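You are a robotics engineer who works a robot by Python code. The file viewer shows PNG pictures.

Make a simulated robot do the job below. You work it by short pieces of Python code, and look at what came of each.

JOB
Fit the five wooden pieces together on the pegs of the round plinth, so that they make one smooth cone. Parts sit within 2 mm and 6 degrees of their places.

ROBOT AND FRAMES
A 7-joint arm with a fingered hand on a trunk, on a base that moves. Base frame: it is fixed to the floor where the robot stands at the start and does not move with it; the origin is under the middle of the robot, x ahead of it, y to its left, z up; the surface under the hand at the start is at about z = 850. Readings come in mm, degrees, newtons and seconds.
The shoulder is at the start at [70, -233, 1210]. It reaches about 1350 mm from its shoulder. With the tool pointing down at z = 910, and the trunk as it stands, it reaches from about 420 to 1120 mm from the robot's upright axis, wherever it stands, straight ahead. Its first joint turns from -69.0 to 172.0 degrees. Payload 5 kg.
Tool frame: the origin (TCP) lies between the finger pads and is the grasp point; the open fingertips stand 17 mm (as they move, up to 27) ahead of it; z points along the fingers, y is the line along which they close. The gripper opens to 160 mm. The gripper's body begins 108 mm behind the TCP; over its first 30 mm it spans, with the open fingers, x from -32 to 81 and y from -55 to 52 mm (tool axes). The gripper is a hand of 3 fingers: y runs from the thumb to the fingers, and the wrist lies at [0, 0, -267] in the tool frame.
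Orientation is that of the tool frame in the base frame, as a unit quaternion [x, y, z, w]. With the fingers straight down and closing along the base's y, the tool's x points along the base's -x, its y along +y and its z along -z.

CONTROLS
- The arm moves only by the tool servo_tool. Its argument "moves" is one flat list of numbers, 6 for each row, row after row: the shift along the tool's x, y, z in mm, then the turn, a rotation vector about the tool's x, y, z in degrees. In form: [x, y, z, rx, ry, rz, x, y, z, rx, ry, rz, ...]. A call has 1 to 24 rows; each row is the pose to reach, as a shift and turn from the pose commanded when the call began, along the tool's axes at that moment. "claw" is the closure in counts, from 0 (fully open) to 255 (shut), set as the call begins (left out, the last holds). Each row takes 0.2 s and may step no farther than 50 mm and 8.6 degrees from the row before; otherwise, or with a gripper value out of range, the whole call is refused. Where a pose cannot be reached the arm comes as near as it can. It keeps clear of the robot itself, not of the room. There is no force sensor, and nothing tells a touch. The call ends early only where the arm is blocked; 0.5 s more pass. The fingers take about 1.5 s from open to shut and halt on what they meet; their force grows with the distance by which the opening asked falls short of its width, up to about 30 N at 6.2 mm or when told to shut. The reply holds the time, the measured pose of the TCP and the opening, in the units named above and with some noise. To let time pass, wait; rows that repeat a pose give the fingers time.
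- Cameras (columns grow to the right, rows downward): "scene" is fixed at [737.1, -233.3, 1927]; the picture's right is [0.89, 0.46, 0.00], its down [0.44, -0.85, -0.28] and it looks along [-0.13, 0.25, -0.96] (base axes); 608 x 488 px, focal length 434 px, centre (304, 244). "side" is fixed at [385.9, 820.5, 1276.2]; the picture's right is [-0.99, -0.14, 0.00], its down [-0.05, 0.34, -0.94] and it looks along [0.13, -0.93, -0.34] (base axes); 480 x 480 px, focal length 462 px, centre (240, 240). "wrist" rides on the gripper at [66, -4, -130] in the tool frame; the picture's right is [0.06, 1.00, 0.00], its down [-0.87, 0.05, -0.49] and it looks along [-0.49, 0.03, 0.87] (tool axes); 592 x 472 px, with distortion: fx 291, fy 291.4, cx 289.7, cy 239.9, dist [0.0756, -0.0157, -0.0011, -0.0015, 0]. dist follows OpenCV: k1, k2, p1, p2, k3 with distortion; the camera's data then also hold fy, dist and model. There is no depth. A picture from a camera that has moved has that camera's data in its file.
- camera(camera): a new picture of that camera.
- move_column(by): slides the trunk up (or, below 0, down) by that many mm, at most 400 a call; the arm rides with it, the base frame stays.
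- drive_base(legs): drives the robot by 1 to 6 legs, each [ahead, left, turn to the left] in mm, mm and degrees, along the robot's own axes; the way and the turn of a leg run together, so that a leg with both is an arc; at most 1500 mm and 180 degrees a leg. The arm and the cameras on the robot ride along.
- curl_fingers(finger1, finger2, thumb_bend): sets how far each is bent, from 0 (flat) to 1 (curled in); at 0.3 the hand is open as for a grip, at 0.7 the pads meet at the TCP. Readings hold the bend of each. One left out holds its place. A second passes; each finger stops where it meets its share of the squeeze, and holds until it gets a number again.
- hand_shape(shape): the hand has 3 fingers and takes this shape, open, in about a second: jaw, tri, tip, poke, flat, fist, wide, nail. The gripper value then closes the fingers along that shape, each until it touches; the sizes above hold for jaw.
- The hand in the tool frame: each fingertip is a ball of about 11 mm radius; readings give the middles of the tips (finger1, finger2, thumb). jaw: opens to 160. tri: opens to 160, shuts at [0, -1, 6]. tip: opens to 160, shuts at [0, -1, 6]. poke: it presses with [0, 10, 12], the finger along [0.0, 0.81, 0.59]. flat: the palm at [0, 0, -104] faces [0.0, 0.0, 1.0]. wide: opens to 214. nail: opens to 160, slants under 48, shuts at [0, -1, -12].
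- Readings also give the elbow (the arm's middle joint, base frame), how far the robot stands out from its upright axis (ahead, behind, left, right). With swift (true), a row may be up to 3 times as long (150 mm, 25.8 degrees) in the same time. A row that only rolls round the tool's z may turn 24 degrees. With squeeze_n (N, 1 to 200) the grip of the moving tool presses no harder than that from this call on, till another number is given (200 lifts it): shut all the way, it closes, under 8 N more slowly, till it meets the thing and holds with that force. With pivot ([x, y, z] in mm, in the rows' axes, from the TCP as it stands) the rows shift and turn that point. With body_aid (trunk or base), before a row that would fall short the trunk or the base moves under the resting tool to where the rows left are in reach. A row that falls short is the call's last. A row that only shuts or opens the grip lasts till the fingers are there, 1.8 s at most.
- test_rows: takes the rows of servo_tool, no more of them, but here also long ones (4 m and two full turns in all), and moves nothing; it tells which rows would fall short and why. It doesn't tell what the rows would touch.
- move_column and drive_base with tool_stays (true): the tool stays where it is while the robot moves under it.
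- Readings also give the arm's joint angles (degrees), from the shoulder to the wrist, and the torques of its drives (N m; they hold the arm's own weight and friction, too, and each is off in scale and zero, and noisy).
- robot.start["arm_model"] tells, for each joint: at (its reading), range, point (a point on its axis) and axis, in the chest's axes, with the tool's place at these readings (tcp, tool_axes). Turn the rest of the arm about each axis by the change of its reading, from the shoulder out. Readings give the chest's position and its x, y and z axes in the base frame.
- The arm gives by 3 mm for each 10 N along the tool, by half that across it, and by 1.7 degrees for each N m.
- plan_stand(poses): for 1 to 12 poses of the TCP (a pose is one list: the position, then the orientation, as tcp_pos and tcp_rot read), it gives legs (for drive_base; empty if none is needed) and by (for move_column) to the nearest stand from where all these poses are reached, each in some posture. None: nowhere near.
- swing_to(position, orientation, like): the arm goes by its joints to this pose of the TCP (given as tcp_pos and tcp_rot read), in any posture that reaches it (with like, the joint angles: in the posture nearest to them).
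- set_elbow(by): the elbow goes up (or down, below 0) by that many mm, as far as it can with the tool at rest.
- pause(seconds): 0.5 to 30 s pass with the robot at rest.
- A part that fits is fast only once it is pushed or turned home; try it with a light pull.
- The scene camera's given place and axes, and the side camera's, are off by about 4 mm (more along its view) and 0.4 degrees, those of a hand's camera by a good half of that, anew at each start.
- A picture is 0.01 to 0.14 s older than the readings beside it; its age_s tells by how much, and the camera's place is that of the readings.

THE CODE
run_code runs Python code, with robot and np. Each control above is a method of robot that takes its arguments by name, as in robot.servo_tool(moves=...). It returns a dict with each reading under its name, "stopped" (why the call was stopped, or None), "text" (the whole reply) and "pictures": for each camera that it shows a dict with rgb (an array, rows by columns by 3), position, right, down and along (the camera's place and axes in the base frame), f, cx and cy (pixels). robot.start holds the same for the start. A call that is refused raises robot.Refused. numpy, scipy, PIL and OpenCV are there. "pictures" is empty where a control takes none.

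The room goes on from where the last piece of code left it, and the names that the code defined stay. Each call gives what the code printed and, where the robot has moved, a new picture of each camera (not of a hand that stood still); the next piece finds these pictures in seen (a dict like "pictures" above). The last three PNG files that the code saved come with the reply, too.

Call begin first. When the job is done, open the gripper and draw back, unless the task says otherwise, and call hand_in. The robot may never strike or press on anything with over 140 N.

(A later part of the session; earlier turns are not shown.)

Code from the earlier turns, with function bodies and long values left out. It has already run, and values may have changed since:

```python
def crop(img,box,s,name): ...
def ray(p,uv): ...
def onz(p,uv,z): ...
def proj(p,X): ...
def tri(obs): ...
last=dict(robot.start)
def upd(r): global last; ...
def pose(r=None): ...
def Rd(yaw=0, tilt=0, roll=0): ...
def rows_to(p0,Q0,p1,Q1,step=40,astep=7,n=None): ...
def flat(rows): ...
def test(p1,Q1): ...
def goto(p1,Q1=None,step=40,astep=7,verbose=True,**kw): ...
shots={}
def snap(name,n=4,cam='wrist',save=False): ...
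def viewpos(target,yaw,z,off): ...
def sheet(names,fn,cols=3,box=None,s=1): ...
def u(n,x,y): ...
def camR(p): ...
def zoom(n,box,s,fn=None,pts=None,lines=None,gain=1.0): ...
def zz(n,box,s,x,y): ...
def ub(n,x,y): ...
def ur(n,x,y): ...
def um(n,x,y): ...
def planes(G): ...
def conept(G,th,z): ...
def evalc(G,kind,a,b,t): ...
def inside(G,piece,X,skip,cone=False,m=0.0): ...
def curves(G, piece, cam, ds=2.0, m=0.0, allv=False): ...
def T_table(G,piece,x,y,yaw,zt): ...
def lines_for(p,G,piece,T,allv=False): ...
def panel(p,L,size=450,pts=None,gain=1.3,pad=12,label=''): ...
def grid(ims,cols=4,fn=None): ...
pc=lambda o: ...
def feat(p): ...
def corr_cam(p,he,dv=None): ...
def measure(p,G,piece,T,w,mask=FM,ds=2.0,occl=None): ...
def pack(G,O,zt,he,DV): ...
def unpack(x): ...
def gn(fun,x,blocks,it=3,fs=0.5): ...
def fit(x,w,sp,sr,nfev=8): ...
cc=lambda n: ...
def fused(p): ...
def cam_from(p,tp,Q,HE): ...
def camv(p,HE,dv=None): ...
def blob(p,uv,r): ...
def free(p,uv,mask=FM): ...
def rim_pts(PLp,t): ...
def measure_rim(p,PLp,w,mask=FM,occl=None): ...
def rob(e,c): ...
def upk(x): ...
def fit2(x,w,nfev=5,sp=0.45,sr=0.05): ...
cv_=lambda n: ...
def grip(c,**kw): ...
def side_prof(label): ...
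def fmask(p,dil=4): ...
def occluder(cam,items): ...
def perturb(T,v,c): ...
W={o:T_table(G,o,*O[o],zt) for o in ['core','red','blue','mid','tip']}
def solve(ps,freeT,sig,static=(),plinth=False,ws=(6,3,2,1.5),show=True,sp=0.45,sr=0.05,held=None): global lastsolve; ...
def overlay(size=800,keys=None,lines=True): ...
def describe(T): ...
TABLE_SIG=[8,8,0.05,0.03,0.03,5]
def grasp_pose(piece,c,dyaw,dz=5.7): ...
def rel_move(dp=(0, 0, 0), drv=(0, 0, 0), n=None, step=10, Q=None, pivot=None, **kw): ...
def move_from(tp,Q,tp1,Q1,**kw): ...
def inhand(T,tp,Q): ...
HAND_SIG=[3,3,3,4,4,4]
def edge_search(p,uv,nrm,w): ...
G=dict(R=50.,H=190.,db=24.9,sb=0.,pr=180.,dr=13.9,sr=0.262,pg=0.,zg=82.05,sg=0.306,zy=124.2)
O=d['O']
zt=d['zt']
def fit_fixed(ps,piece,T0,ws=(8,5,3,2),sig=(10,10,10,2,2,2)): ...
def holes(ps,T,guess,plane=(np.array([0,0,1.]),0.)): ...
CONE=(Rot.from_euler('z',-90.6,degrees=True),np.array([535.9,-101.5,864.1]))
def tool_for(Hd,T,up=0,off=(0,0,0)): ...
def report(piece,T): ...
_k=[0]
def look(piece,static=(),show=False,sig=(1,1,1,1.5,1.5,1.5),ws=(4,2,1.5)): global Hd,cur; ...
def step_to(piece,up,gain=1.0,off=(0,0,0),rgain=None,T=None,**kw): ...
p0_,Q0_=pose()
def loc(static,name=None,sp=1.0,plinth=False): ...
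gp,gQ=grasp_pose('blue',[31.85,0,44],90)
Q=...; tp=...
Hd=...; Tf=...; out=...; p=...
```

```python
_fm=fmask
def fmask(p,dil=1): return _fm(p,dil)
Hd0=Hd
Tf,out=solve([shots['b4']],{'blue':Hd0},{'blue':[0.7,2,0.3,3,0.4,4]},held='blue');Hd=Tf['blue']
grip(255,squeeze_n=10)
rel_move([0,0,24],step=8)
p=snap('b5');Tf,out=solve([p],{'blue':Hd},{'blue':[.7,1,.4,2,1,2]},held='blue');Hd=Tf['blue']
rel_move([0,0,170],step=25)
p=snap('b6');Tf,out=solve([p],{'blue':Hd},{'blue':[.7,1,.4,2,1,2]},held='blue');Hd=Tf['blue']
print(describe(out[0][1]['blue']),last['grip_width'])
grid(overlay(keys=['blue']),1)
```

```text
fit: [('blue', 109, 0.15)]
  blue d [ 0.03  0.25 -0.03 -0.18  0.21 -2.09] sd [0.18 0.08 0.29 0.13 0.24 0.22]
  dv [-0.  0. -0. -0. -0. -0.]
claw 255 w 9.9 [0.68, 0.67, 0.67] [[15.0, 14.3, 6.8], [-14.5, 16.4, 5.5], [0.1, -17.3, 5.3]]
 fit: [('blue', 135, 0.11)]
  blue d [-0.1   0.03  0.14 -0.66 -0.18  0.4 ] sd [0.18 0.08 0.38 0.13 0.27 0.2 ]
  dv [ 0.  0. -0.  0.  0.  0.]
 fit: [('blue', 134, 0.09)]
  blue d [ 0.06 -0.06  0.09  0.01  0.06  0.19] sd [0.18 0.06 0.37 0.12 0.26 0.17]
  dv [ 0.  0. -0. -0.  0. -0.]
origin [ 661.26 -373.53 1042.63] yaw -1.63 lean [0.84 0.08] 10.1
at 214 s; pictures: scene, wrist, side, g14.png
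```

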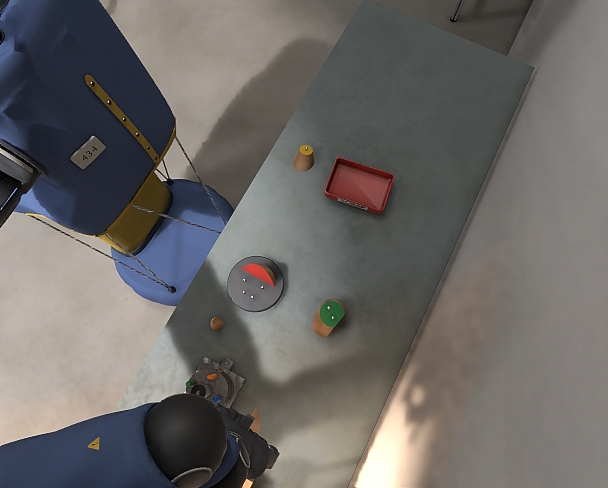

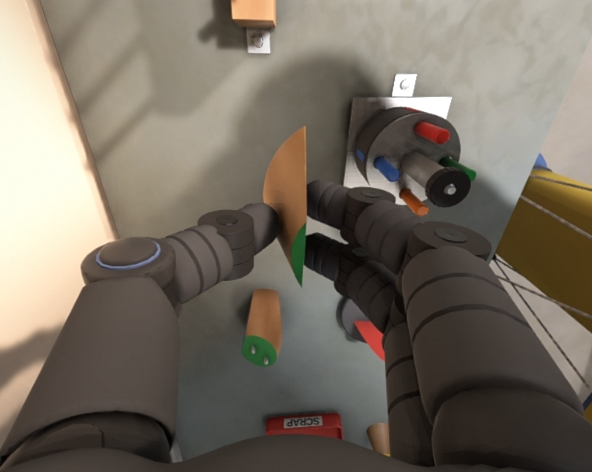

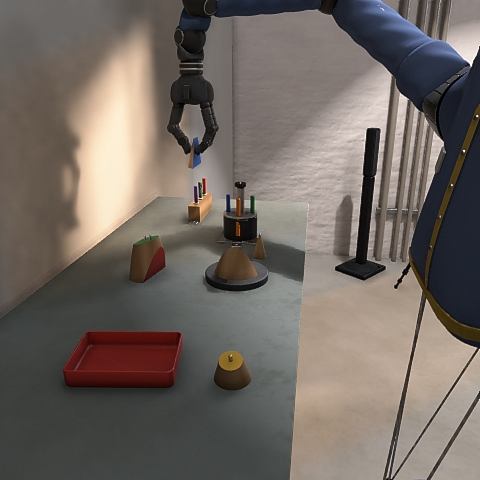

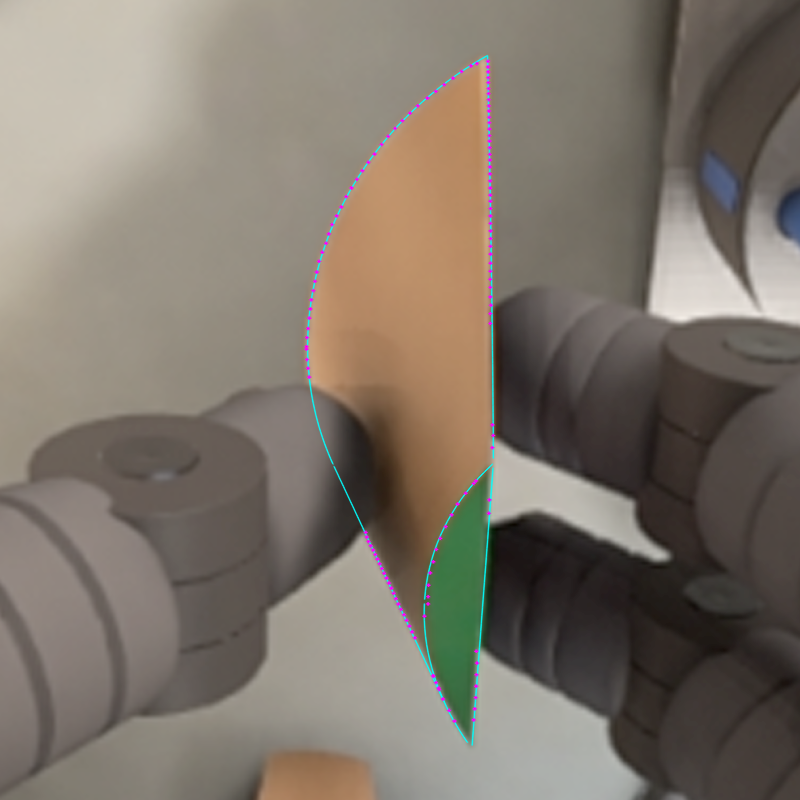

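```python
del W['blue']
goto([660,-200,1095],Rd(50),step=25,astep=5,verbose=False)
tp1,Q1=tool_for(Hd,CONE,130)
goto(tp1,Q1,step=25,astep=5)
tp1,Q1=tool_for(Hd,CONE,32)
goto(tp1,Q1,step=15)
look('blue',static=['tip','core'],show=True,sig=(.5,.5,.4,1,1,1))
for up,g_ in ((22,1),(16,.7),(14,.5)):
    step_to('blue',up,gain=g_); look('blue',static=['tip','core'],sig=(.3,.3,.2,.5,.5,.5))
grid(overlay(900,keys=['blue','red']),1)
```

```text
at [ 536.4 -133.8 1044.4] err [ 0.63 -0.79  0.19] rot err [ 0.11 -0.44  0.09] j [132.3, 35.6, -112.9, 134.4, -69.5, 25.6, 98.2] w 10.1
at [ 536.1 -131.7  945.5] err [ 0.33  1.31 -0.71] rot err [0.01 0.37 0.2 ] j [123.9, 34.0, -117.0, 135.7, -66.7, 14.6, 99.7] w 10.1
 fit: [('red', 106, 0.19), ('tip', 131, 0.1), ('core', 348, 0.13), ('blue', 132, 0.07), ('rim', 44, 0.24), ('peg', 2, 0.69)]
  blue d [-0.43  0.09 -0.05 -0.35 -0.32 -0.48] sd [0.17 0.07 0.37 0.11 0.27 0.17]
  dv [-0.47  0.03 -0.65  0.01 -0.04 -0.03]
  in-hand change [-0.43  0.09 -0.05] [-0.35 -0.32 -0.48]
  holes err (cone axes) [[-1.74, 0.13, 31.41], [-1.5, 0.13, 31.35]] rot [0.15 0.43 0.58] w 10.1 tq [37.89, -5.16, 14.59, -3.99, 0.0, 0.12, 0.3]
cmd [ 1.62 -0.13 -9.38] [-0.15 -0.43 -0.58]
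  in-hand change [-0.03  0.01 -0.01] [ 0.   -0.07 -0.02]
  holes err (cone axes) [[0.43, 0.11, 21.57], [0.48, 0.11, 21.56]] rot [ 0.03 -0.2   0.11] w 10.1 tq [37.62, -5.5, 14.57, -3.83, -0.05, 0.02, 0.25]
cmd [-0.32 -0.08 -5.57] [-0.02  0.14 -0.08]
  in-hand change [ 0.    0.01 -0.  ] [ 0.   -0.04 -0.  ]
  holes err (cone axes) [[0.35, -0.12, 16.26], [0.41, -0.12, 16.23]] rot [ 0.07 -0.22  0.12] w 10.1 tq [37.26, -4.99, 14.29, -3.65, -0.12, 0.07, 0.34]
cmd [-0.19  0.06 -2.24] [-0.03  0.11 -0.06]
  in-hand change [ 0. -0. -0.] [-0.01 -0.01 -0.01]
  holes err (cone axes) [[-0.38, -0.0, 13.94], [-0.32, -0.0, 13.91]] rot [ 0.09 -0.18  0.13] w 10.1 tq [37.85, -5.42, 14.06, -3.75, -0.15, 0.13, 0.13]
at 224 s; pictures: scene, wrist, side, g15.png
```

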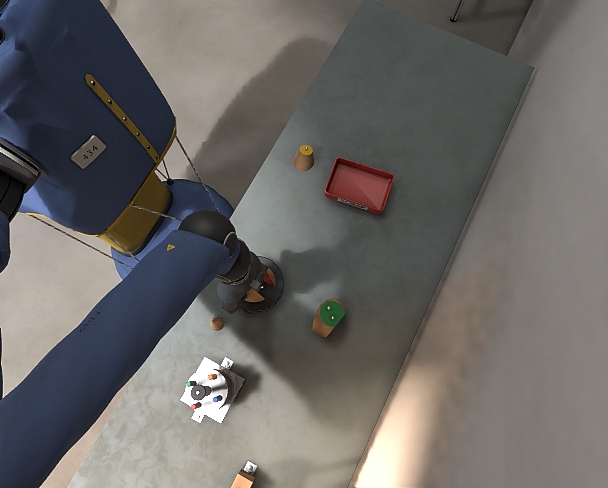

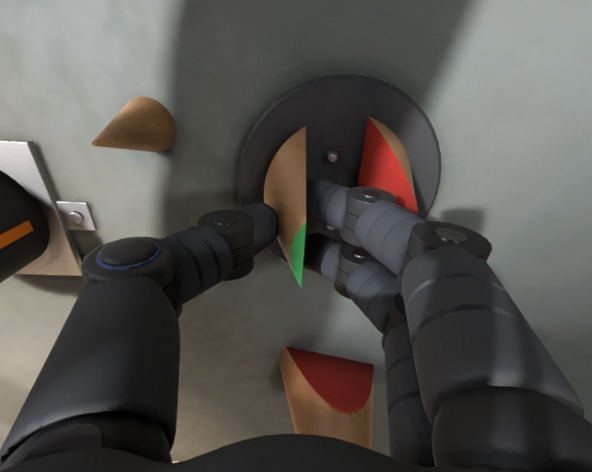

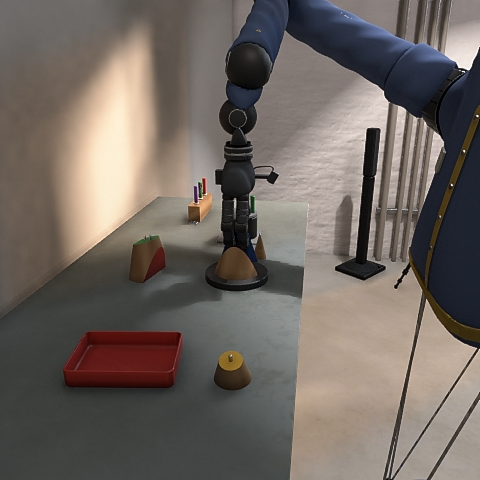

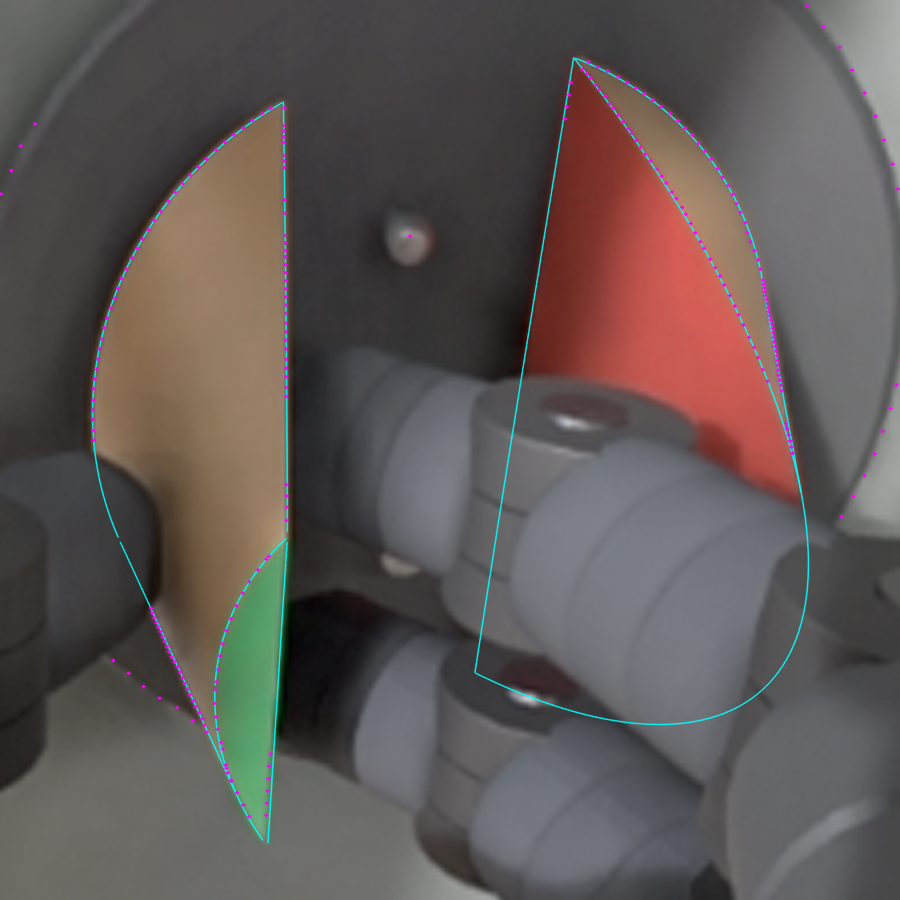

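```python
def descend(piece,ups,static,gain=0.5,sig=(.4,.4,.3,1,1,1),tq_drop=2.0,**kw):
    tq0=last['joint torques'][0]
    for up in ups:
        step_to(piece,up,gain=gain,**kw); e,rv=look(piece,static=static,sig=sig)
        if e[:,2].mean()-up>1.3 or last['joint torques'][0]<tq0-tq_drop or np.abs(rv[:2]).max()>1.5: print('HALT');return False
    return True
descend('blue',(12,9.5,7,4.5,2,0,-1),['tip','core'])
```

```text
cmd [ 0.17  0.   -1.93] [-0.04  0.09 -0.07]
  in-hand change [-0.    0.01 -0.03] [-0.   -0.   -0.01]
  holes err (cone axes) [[0.02, 0.05, 12.2], [-0.13, 0.05, 12.31]] rot [-0.26  0.26 -0.36] w 10.1 tq [37.92, -5.27, 14.46, -3.23, 0.05, 0.09, 0.28]
cmd [ 0.03 -0.03 -2.76] [ 0.13 -0.13  0.18]
  in-hand change [ 0.01 -0.01 -0.01] [-0.05 -0.03  0.02]
  holes err (cone axes) [[-0.48, 0.38, 9.9], [-0.43, 0.38, 9.91]] rot [-0.03 -0.01  0.13] w 10.1 tq [37.54, -5.9, 14.51, -3.34, -0.05, 0.13, 0.3]
cmd [ 0.23 -0.19 -2.9 ] [ 0.01  0.01 -0.06]
  in-hand change [-0.07 -0.01 -0.01] [-0.1  -0.35  0.09]
  holes err (cone axes) [[0.04, 0.44, 7.57], [0.06, 0.44, 7.42]] rot [0.37 0.03 0.03] w 10.1 tq [38.13, -5.43, 14.27, -3.09, -0.1, 0.15, 0.28]
cmd [-0.02 -0.22 -2.99] [-0.18 -0.01 -0.02]
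  in-hand change [-0.16 -0.02 -0.03] [ 0.01 -0.87  0.1 ]
  holes err (cone axes) [[-0.18, 0.55, 4.56], [-0.2, 0.55, 4.05]] rot [ 1.23  0.04 -0.06] w 10.2 tq [37.4, -5.66, 14.39, -2.69, 0.03, 0.41, 0.19]
cmd [ 0.1  -0.28 -2.31] [-0.62 -0.02  0.03]
  in-hand change [-0.18  0.01 -0.03] [-0.22 -0.97  0.16]
  holes err (cone axes) [[0.01, 0.62, 2.39], [-0.07, 0.63, 1.71]] rot [ 1.61  0.51 -0.2 ] w 10.2 tq [37.85, -5.31, 13.81, -2.06, -0.05, 0.73, 0.24]
HALT
at 229 s; pictures: scene, wrist, side
```

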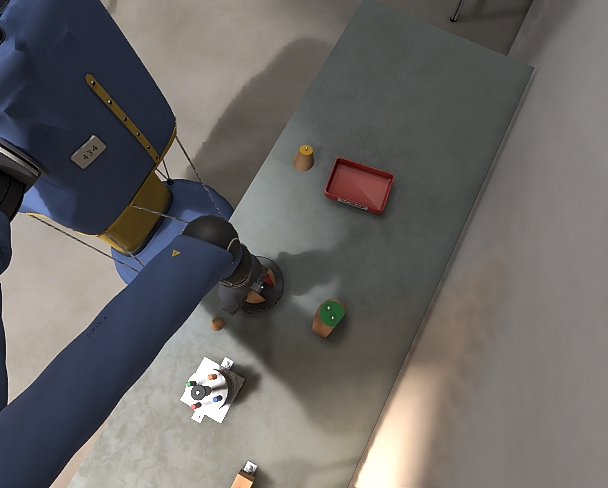

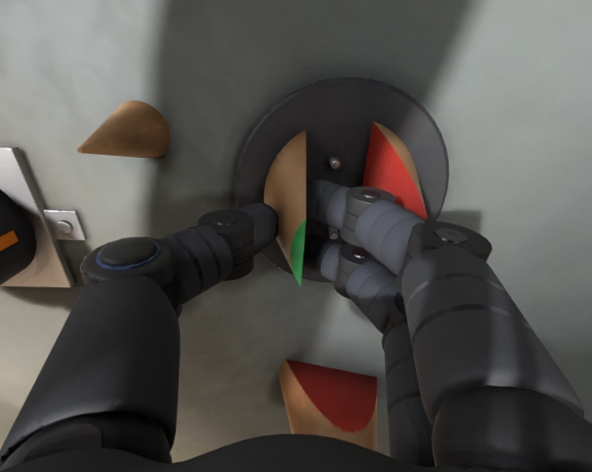

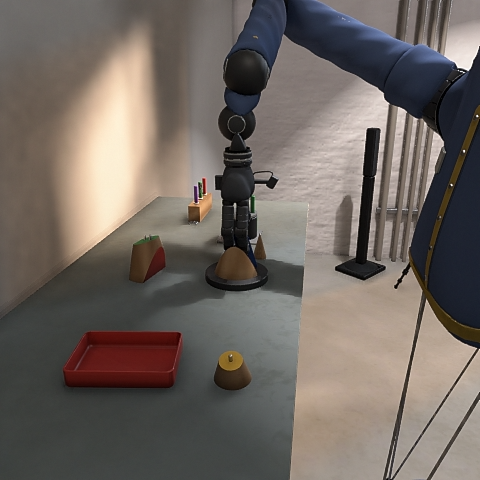

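```python
rel_move(CONE[0].apply([-0.2,1.6,-0.5]),Q=cur[1]);e,rv=look('blue',static=['tip','core'],sig=(.4,.4,.3,1,1,1))
rel_move(CONE[0].apply([-np.radians(rv[1])*44*0.6,np.radians(rv[0])*44*0.6,-e[:,2].mean()-0.3]),Q=cur[1]);e,rv=look('blue',static=['tip','core'],sig=(.4,.4,.3,1,1,1))
```

```text
in-hand change [ 0.28 -0.04 -0.  ] [ 0.23  1.43 -0.09]
  holes err (cone axes) [[-0.07, 0.67, 0.68], [-0.11, 0.67, 0.63]] rot [ 0.1  0.2 -0.1] w 10.2 tq [37.25, -5.12, 14.21, -3.24, -0.02, 0.13, 0.25]
  in-hand change [-0.03  0.03 -0.02] [-0.23 -0.03  0.03]
  holes err (cone axes) [[0.29, 0.5, 0.45], [0.22, 0.5, 0.41]] rot [ 0.1   0.58 -0.17] w 10.2 tq [37.87, -5.74, 14.45, -2.78, -0.07, 0.14, 0.19]
at 231 s; pictures: scene, wrist, side
```

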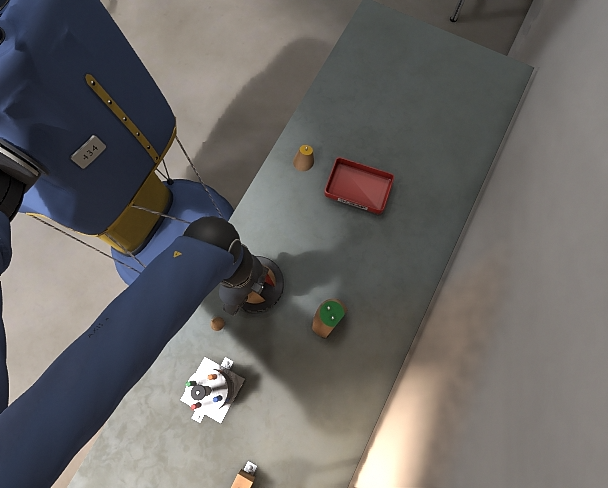

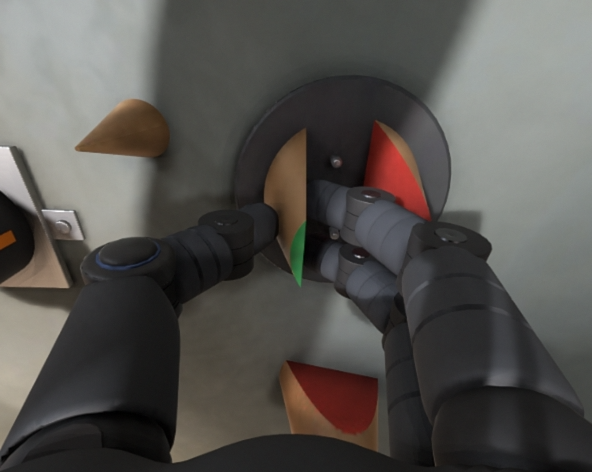

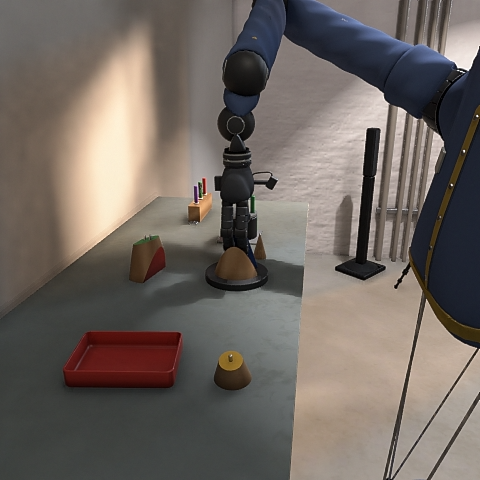

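```python
rel_move(CONE[0].apply([-0.2,0,-1.2]),Q=cur[1]);e,rv=look('blue',static=['tip','core'],sig=(.4,.4,.3,1,1,1))
if e[:,2].mean()<0.8:
    rel_move([0,0,0.8])
    grip(218)
    rel_move([0,0,15],step=5)
    rel_move([0,0,55],step=12)
    W['blue']=cur[2]
    p=snap('b_done');Tf,out=solve([p],{'blue':W['blue'],'red':W['red']},{'blue':[2,2,.5,2,2,2],'red':[2,2,.5,2,2,2]},static=['core','tip'],plinth=True)
    W.update(Tf);report('red',W['red']);report('blue',W['blue']);placed=['red','blue']
```

```text
in-hand change [-0.01 -0.09 -0.03] [ 0.54  0.28 -0.05]
  holes err (cone axes) [[0.11, 0.46, -0.21], [0.06, 0.46, -0.13]] rot [-0.17 -0.03 -0.11] w 10.0 tq [37.16, -5.85, 14.21, -2.39, 0.18, 0.21, 0.18]
claw 218 w 21.9 [0.64, 0.64, 0.65] [[14.9, 22.2, 6.9], [-15.3, 22.5, 6.1], [0.1, -22.8, 4.4]]
 fit: [('core', 398, 0.12), ('tip', 130, 0.1), ('blue', 188, 0.06), ('red', 118, 0.14), ('rim', 50, 0.24), ('peg', 2, 0.28)]
  blue d [ 0.25 -0.05 -0.    0.24  0.05  0.26] sd [0.22 0.11 0.48 0.12 0.3  0.2 ]
  red d [-0.16 -0.13 -0.01  0.6  -0.76 -0.31] sd [0.43 0.24 0.5  0.49 0.85 0.37]
  dv [-0.07 -0.74 -0.36 -0.03  0.03 -0.01]
  holes err (cone axes) [[-0.02, 0.22, 0.43], [-0.39, 0.22, -0.14]] rot [ 0.96  0.47 -0.61] w 21.9 tq [35.24, -5.86, 13.88, -5.46, -0.14, 0.07, 0.23]
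  holes err (cone axes) [[-0.05, 0.69, -0.22], [0.02, 0.69, -0.13]] rot [-0.22  0.21  0.15] w 21.9 tq [35.24, -5.86, 13.88, -5.46, -0.14, 0.07, 0.23]
at 237 s; pictures: scene, wrist, side
```

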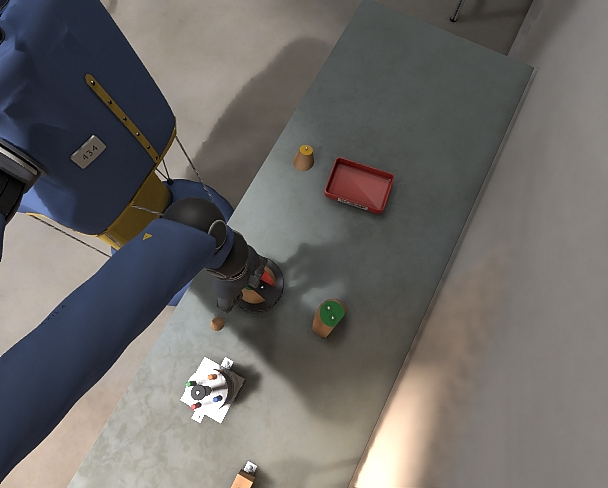

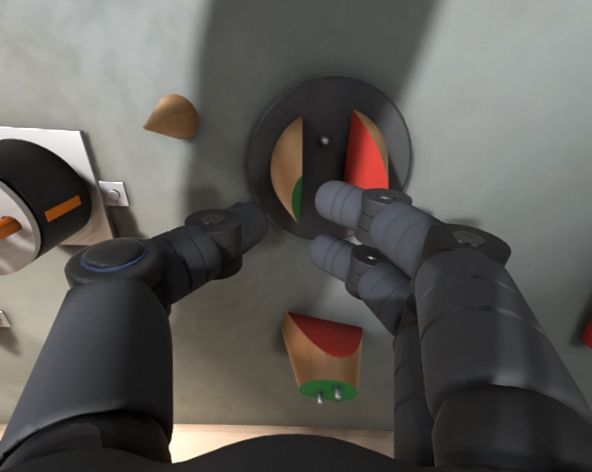

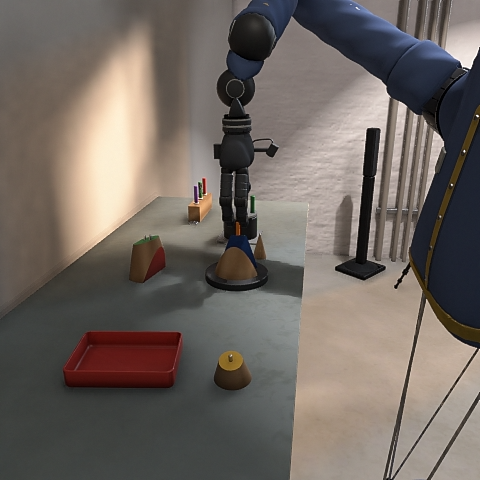

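```python
p0_,Q0_=pose()
goto(p0_+[0,0,20],Q0_,verbose=False)
grip(0)
ns=[]
for yaw,pos in [(20,(530,-101,1000)),(90,(536,-101,1000)),(170,(545,-101,1000))]:
    goto(pos,Rd(yaw),verbose=False);snap(f'rb{yaw}');ns.append(f'rb{yaw}')
FL=[1,1,.3,.1,.1,1]
Tf,out=solve([shots[n] for n in ns],{'blue':CONE,'red':CONE},{'blue':FL,'red':FL},static=['core','tip'],plinth=True,ws=(3,2,1.5))
W.update(Tf);report('red',W['red']);report('blue',W['blue'])
grid(overlay(600,keys=['blue','red']),3)
```

```text
claw 0 w 159.1 [0.3, 0.3, 0.3] [[14.9, 90.2, 5.9], [-15.2, 90.2, 6.0], [0.1, -92.7, 4.9]]
 fit: [('core', 401, 0.12), ('tip', 126, 0.09), ('blue', 173, 0.31), ('red', 156, 0.15), ('rim', 86, 0.21), ('peg', 4, 0.47), ('core', 231, 0.1), ('tip', 4, 0.17), ('blue', 177, 0.24), ('red', 101, 0.1), ('rim', 84, 0.13), ('peg', 2, 0.02), ('tip', 98, 0.23), ('blue', 245, 0.17), ('red', 159, 0.13), ('rim', 94, 0.15), ('peg', 4, 0.15)]
  blue d [-0.1  -0.18  0.13  0.15  0.01 -0.67] sd [0.1  0.07 0.2  0.06 0.09 0.11]
  red d [-0.36  0.08  0.45 -0.08 -0.   -0.3 ] sd [0.13 0.09 0.19 0.08 0.09 0.19]
  dv [ 0.98  0.51 -0.36 -0.02 -0.01 -0.03]
  holes err (cone axes) [[0.05, -0.36, 0.46], [-0.13, -0.36, 0.46]] rot [ 0.   -0.08 -0.3 ] w 159.4 tq [36.05, -4.87, 13.67, -5.42, -0.12, 0.07, 0.18]
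  holes err (cone axes) [[0.23, -0.12, 0.12], [-0.06, -0.11, 0.13]] rot [-0.01  0.15 -0.67] w 159.4 tq [36.05, -4.87, 13.67, -5.42, -0.12, 0.07, 0.18]
at 247 s; pictures: scene, wrist, side, g16.png
```

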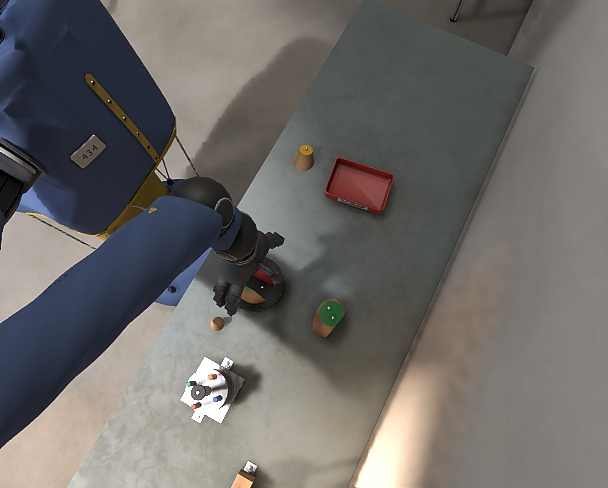

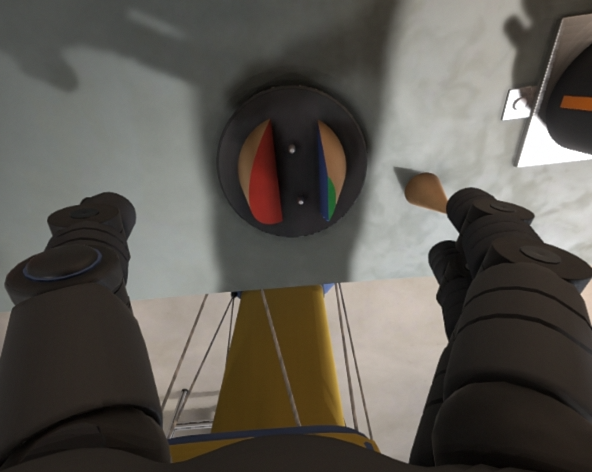

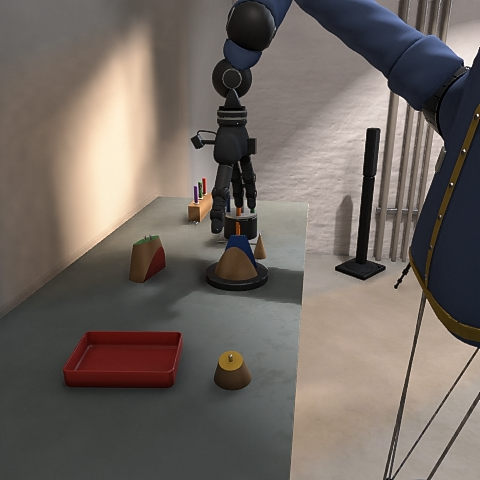

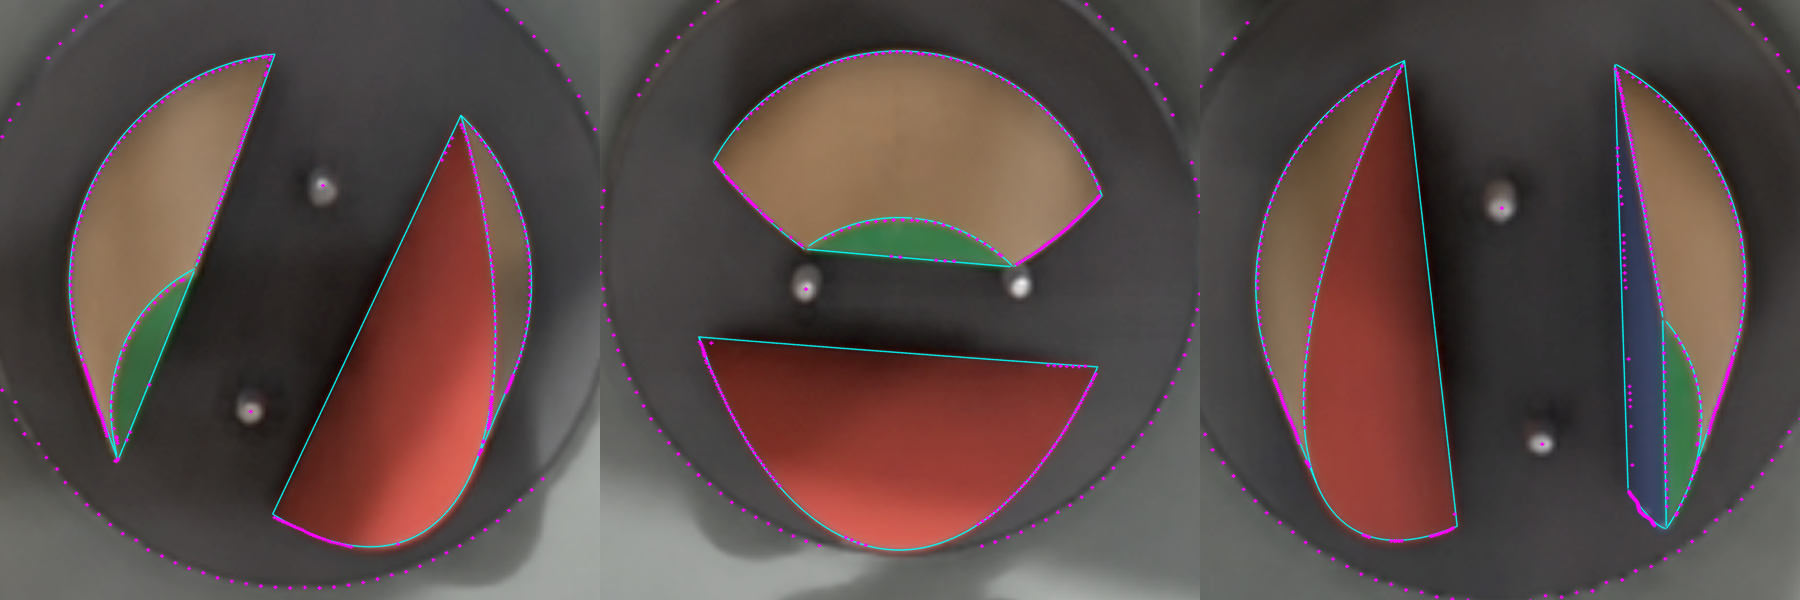

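```python
gp,gQ=grasp_pose('core',[0,1.2,52],180);print(gp,gQ.apply([0,1,0]))
goto([640,-95,1030],gQ,verbose=False)
grip(100)
goto(gp+[0,0,90],gQ)
p=snap('c1');Tf,out=solve([p],{'core':W['core']},{'core':TABLE_SIG},static=['red','blue'],plinth=True);print(describe(W['core']),describe(Tf['core']))
tp,Q=out[0][2:]
grid(overlay(600,keys=['core']),1)
```

```text
[734.66 -90.48 906.82] [-0.22 -0.97  0.  ]
claw 100 w 97.4 [0.46, 0.46, 0.46] [[15.1, 59.6, 7.1], [-15.0, 58.3, 6.1], [-0.6, -60.3, 5.0]]
at [736.1 -90.9 996.5] err [ 1.44 -0.42 -0.32] rot err [-0.09  0.24 -0.1 ] j [126.4, 23.6, -124.0, 107.4, -63.6, 26.3, -87.1] w 97.5
 fit: [('red', 185, 0.15), ('blue', 231, 0.13), ('core', 367, 0.12), ('rim', 53, 0.12), ('peg', 4, 0.15)]
  core d [ 0.13  0.19  0.01  0.01  0.   -0.06] sd [0.23 0.17 0.05 0.03 0.03 0.13]
  dv [-0.06  0.14 -0.28 -0.01  0.01 -0.01]
origin [734.5  -91.16 849.12] yaw -12.87 lean [0. 0.] origin [734.63 -90.95 849.12] yaw -12.92 lean [ 0.   -0.01]
at 252 s; pictures: scene, wrist, side, g17.png
```

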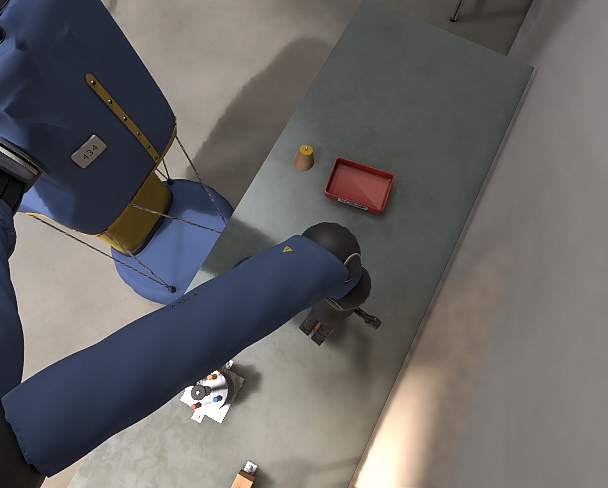

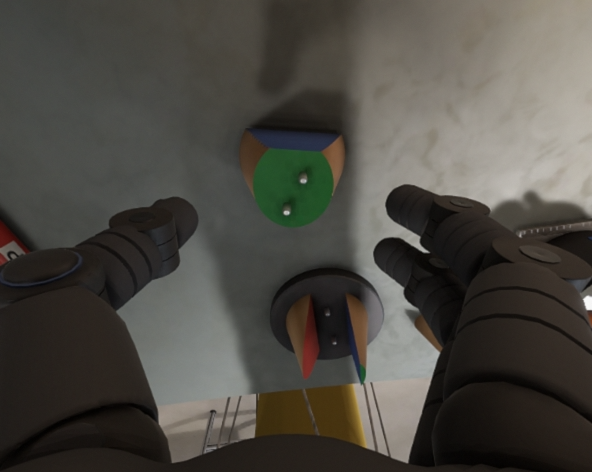

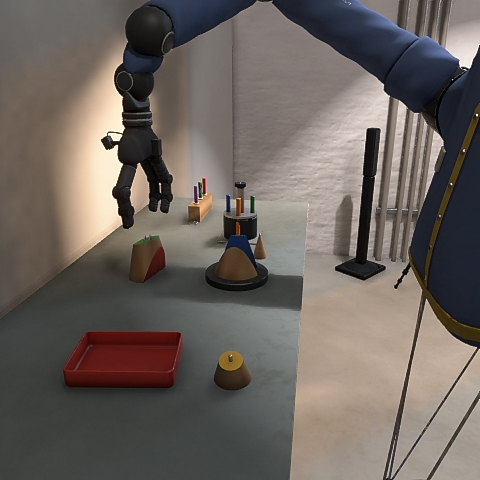

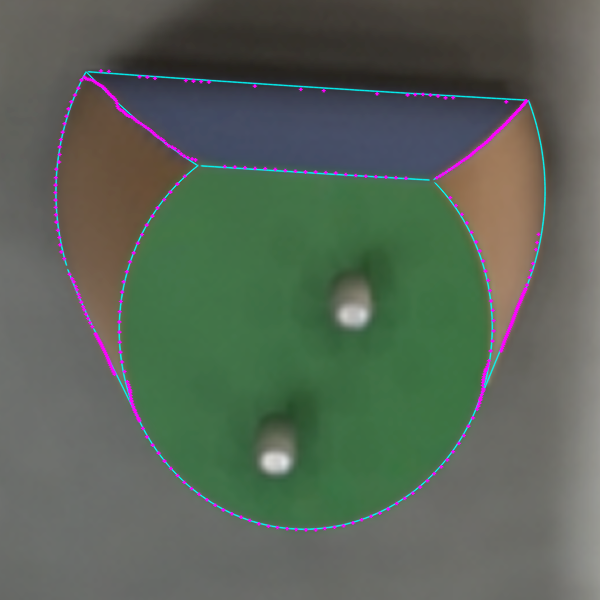

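```python
move_from(tp,Q,gp,gQ,step=12)
tp,Q=loc(['core'],'c2');print('err tool',Q.inv().apply(tp-gp),(Q*gQ.inv()).as_rotvec(degrees=True))
if np.abs(Q.inv().apply(tp-gp))[:2].max()>0.6:
    move_from(tp,Q,gp,gQ);tp,Q=loc(['core'],'c3');print('err tool',Q.inv().apply(tp-gp),(Q*gQ.inv()).as_rotvec(degrees=True))
if np.abs(Q.inv().apply(tp-gp)).max()<1.5:
    Hd=inhand(W['core'],tp,Q)
    grip(255,squeeze_n=6)
    grip(255,squeeze_n=16)
    p=snap('c4');Tf,out=solve([p],{'core':Hd},{'core':[2,2,.4,2,2,3]},held='core')
    print(describe(out[0][1]['core']))
    grid(overlay(keys=['core']),1)
```

```text
fit: [('core', 358, 0.16)]
  dv [ 0.49 -0.82  0.24 -0.03 -0.03  0.02]
err tool [-1.    0.54  0.92] [-0.14  0.05  0.31]
 fit: [('core', 364, 0.15)]
  dv [-0.21  0.15 -0.74 -0.03 -0.03  0.  ]
err tool [0.35 0.43 0.36] [ 0.34  0.26 -0.2 ]
claw 255 w 68.2 [0.53, 0.53, 0.53] [[14.2, 44.6, 5.8], [-15.0, 44.4, 6.5], [0.6, -47.0, 4.7]]
claw 255 w 66.6 [0.54, 0.54, 0.53] [[14.8, 43.4, 5.8], [-14.7, 43.3, 6.4], [0.7, -45.5, 4.6]]
 fit: [('core', 304, 0.16)]
  core d [-0.12 -0.55  0.05  0.09 -0.16  0.05] sd [0.07 0.04 0.12 0.07 0.09 0.11]
  dv [-0. -0. -0.  0. -0. -0.]
origin [734.6  -90.76 849.92] yaw -12.93 lean [ 0.16 -0.15]
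at 259 s; pictures: scene, wrist, side, g18.png
```

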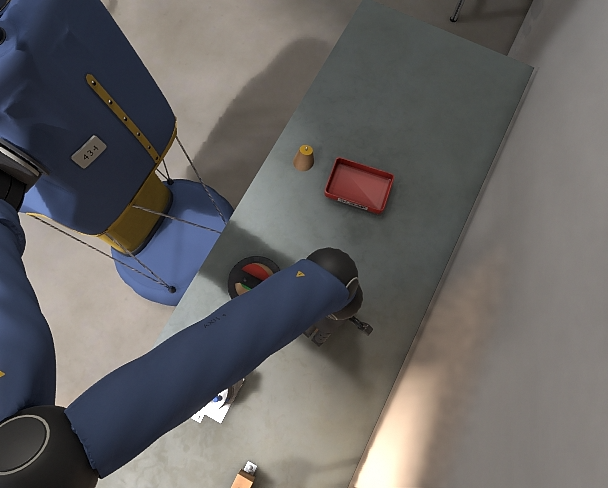

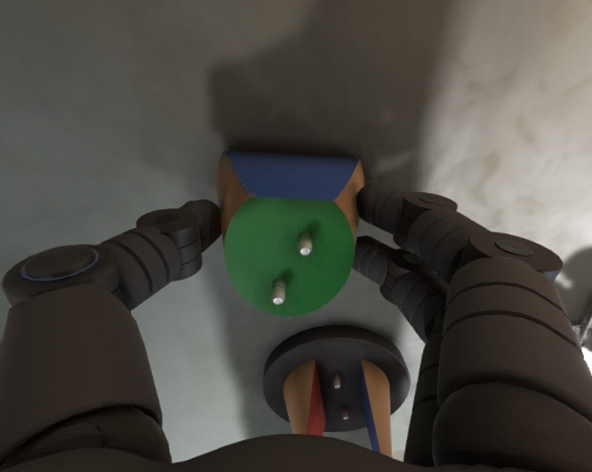

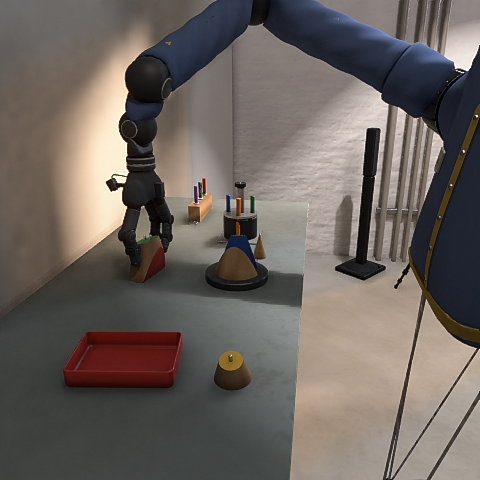

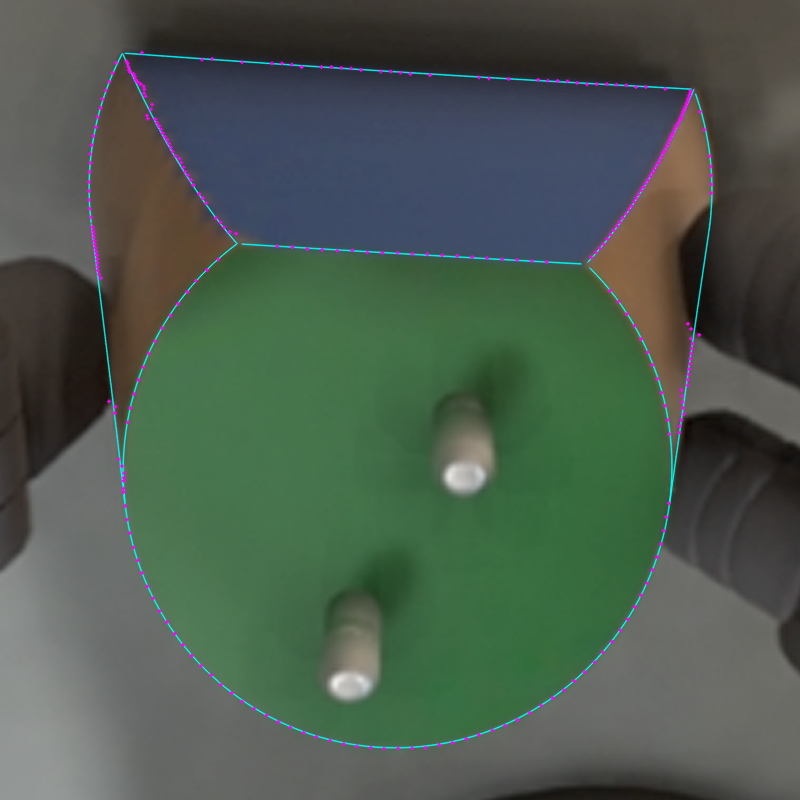

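```python
Hd=Tf['core'];del W['core']
rel_move([0,0,24],step=8)
p=snap('c5');Tf,out=solve([p],{'core':Hd},{'core':[1,1,1,2,2,2]},held='core');Hd=Tf['core']
rel_move([0,0,120],step=20)
tp1,Q1=tool_for(Hd,CONE,120,(-6,0,0))
goto(tp1,Q1,step=20,astep=5)
look('core',static=['tip'],show=True)
step_to('core',85,off=(-6,0,0));look('core',static=['tip'],show=True,sig=(.4,.4,.3,1,1,1))
grid(overlay(900),1)
```

```text
fit: [('core', 44, 0.8)]
  core d [ 0.02  0.17  0.02 -1.01  1.47  0.16] sd [0.27 0.24 0.47 0.41 0.33 0.42]
  dv [ 0.  0. -0.  0. -0.  0.]
at [ 536.5  -96.9 1042.9] err [ 0.95 -0.56  1.32] rot err [-0.18 -0.59  0.42] j [131.0, 33.4, -110.6, 134.1, -67.6, 24.2, 10.1] w 0.0
 fit: [('blue', 189, 0.17), ('core', 93, 0.23), ('rim', 31, 0.24), ('peg', 4, 0.16)]
  core d [ 1.22  0.37  1.9  -1.69  0.68 -0.21] sd [0.34 0.45 0.59 0.26 0.37 0.78]
  dv [ 0.54  0.04  0.67 -0.   -0.01 -0.01]
  in-hand change [1.22 0.37 1.9 ] [-1.69  0.68 -0.21]
  holes err (cone axes) [[-3.39, 0.13, 120.58], [-3.95, 0.07, 119.44]] rot [-1.29 -0.91  0.69] w 0.0 tq [34.45, -6.43, 14.32, -7.05, 0.09, -0.14, 0.26]
cmd [ -2.33  -0.1  -35.01] [ 1.29  0.91 -0.69]
 fit: [('blue', 189, 0.14), ('core', 21, 0.76), ('rim', 36, 0.15), ('peg', 2, 0.1)]
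  core d [ 0.   -0.05  0.01 -0.27 -0.01  0.26] sd [0.29 0.23 0.29 0.4  0.4  0.73]
  dv [-0.41 -0.14  0.87 -0.   -0.   -0.02]
  in-hand change [ 0.   -0.05  0.01] [-0.27 -0.01  0.26]
  holes err (cone axes) [[-5.95, -1.51, 84.43], [-5.48, -1.47, 84.06]] rot [-0.43 -0.02 -0.57] w 0.0 tq [35.76, -5.66, 14.17, -6.54, 0.16, -0.04, 0.16]
at 269 s; pictures: scene, wrist, side, g19.png
```

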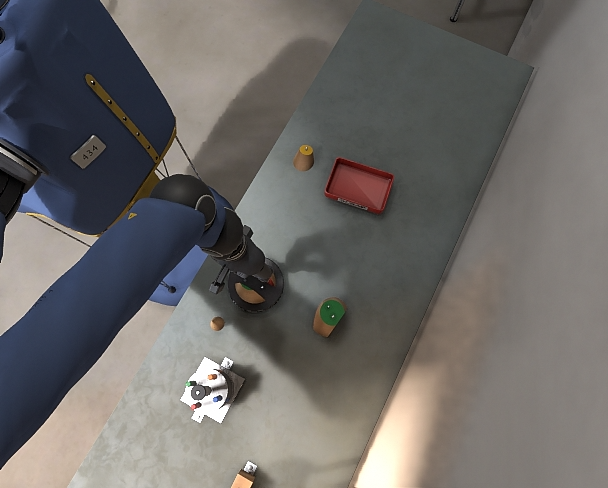

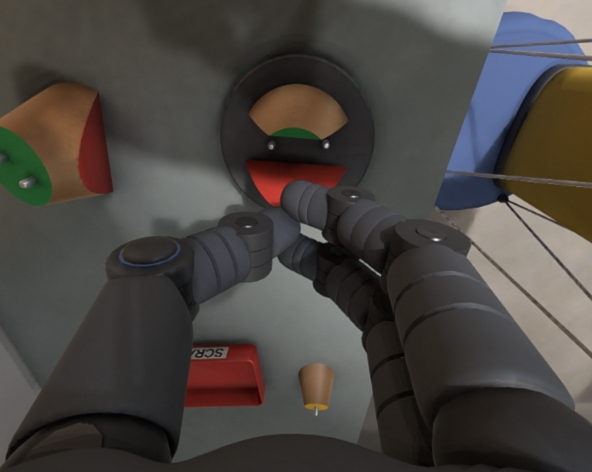

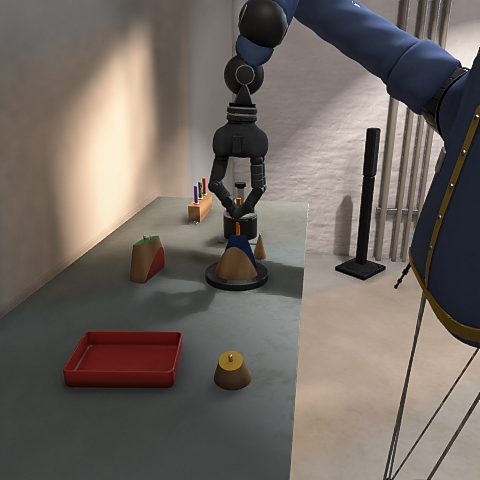

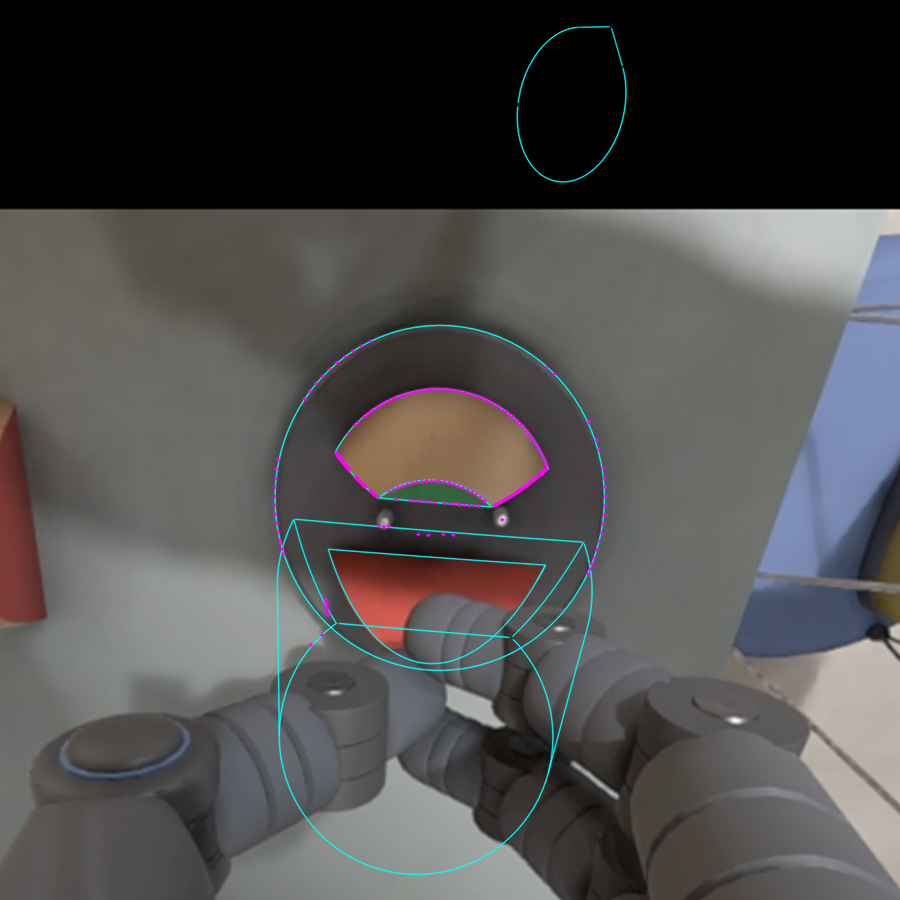

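```python
for n in ['c4','c5']: print(n,shots[n]['tips'],shots[n]['tcp'])
sheet(['c4','c5'],'s7.png',cols=2,s=1.4)
W['core']=T_table(G,'core',*O['core'],zt)
Tf,out=solve([shots[f'k{_k[0]}']],{'core':W['core']},{'core':TABLE_SIG},static=['blue'],plinth=True,ws=(8,5,3,2));print(describe(Tf['core']));W.update(Tf)
```

```text
c4 [[14.8, 43.4, 5.8], [-14.7, 43.3, 6.4], [0.7, -45.5, 4.6]] [735.4 -91.3 907. ]
c5 [[14.6, 35.5, 6.8], [-15.2, 37.0, 5.7], [0.3, -39.5, 3.8]] [736.6 -90.7 930.1]
 fit: [('blue', 182, 0.21), ('core', 347, 0.11), ('rim', 56, 0.14), ('peg', 4, 0.1)]
  core d [-0.49  2.56  0.    0.01  0.    3.99] sd [0.2  0.2  0.05 0.03 0.03 0.13]
  dv [-0.37 -0.03  0.45 -0.02  0.   -0.02]
origin [733.96 -88.87 849.12] yaw -8.87 lean [ 0.   -0.01]
at 269 s; pictures: s7.png
```

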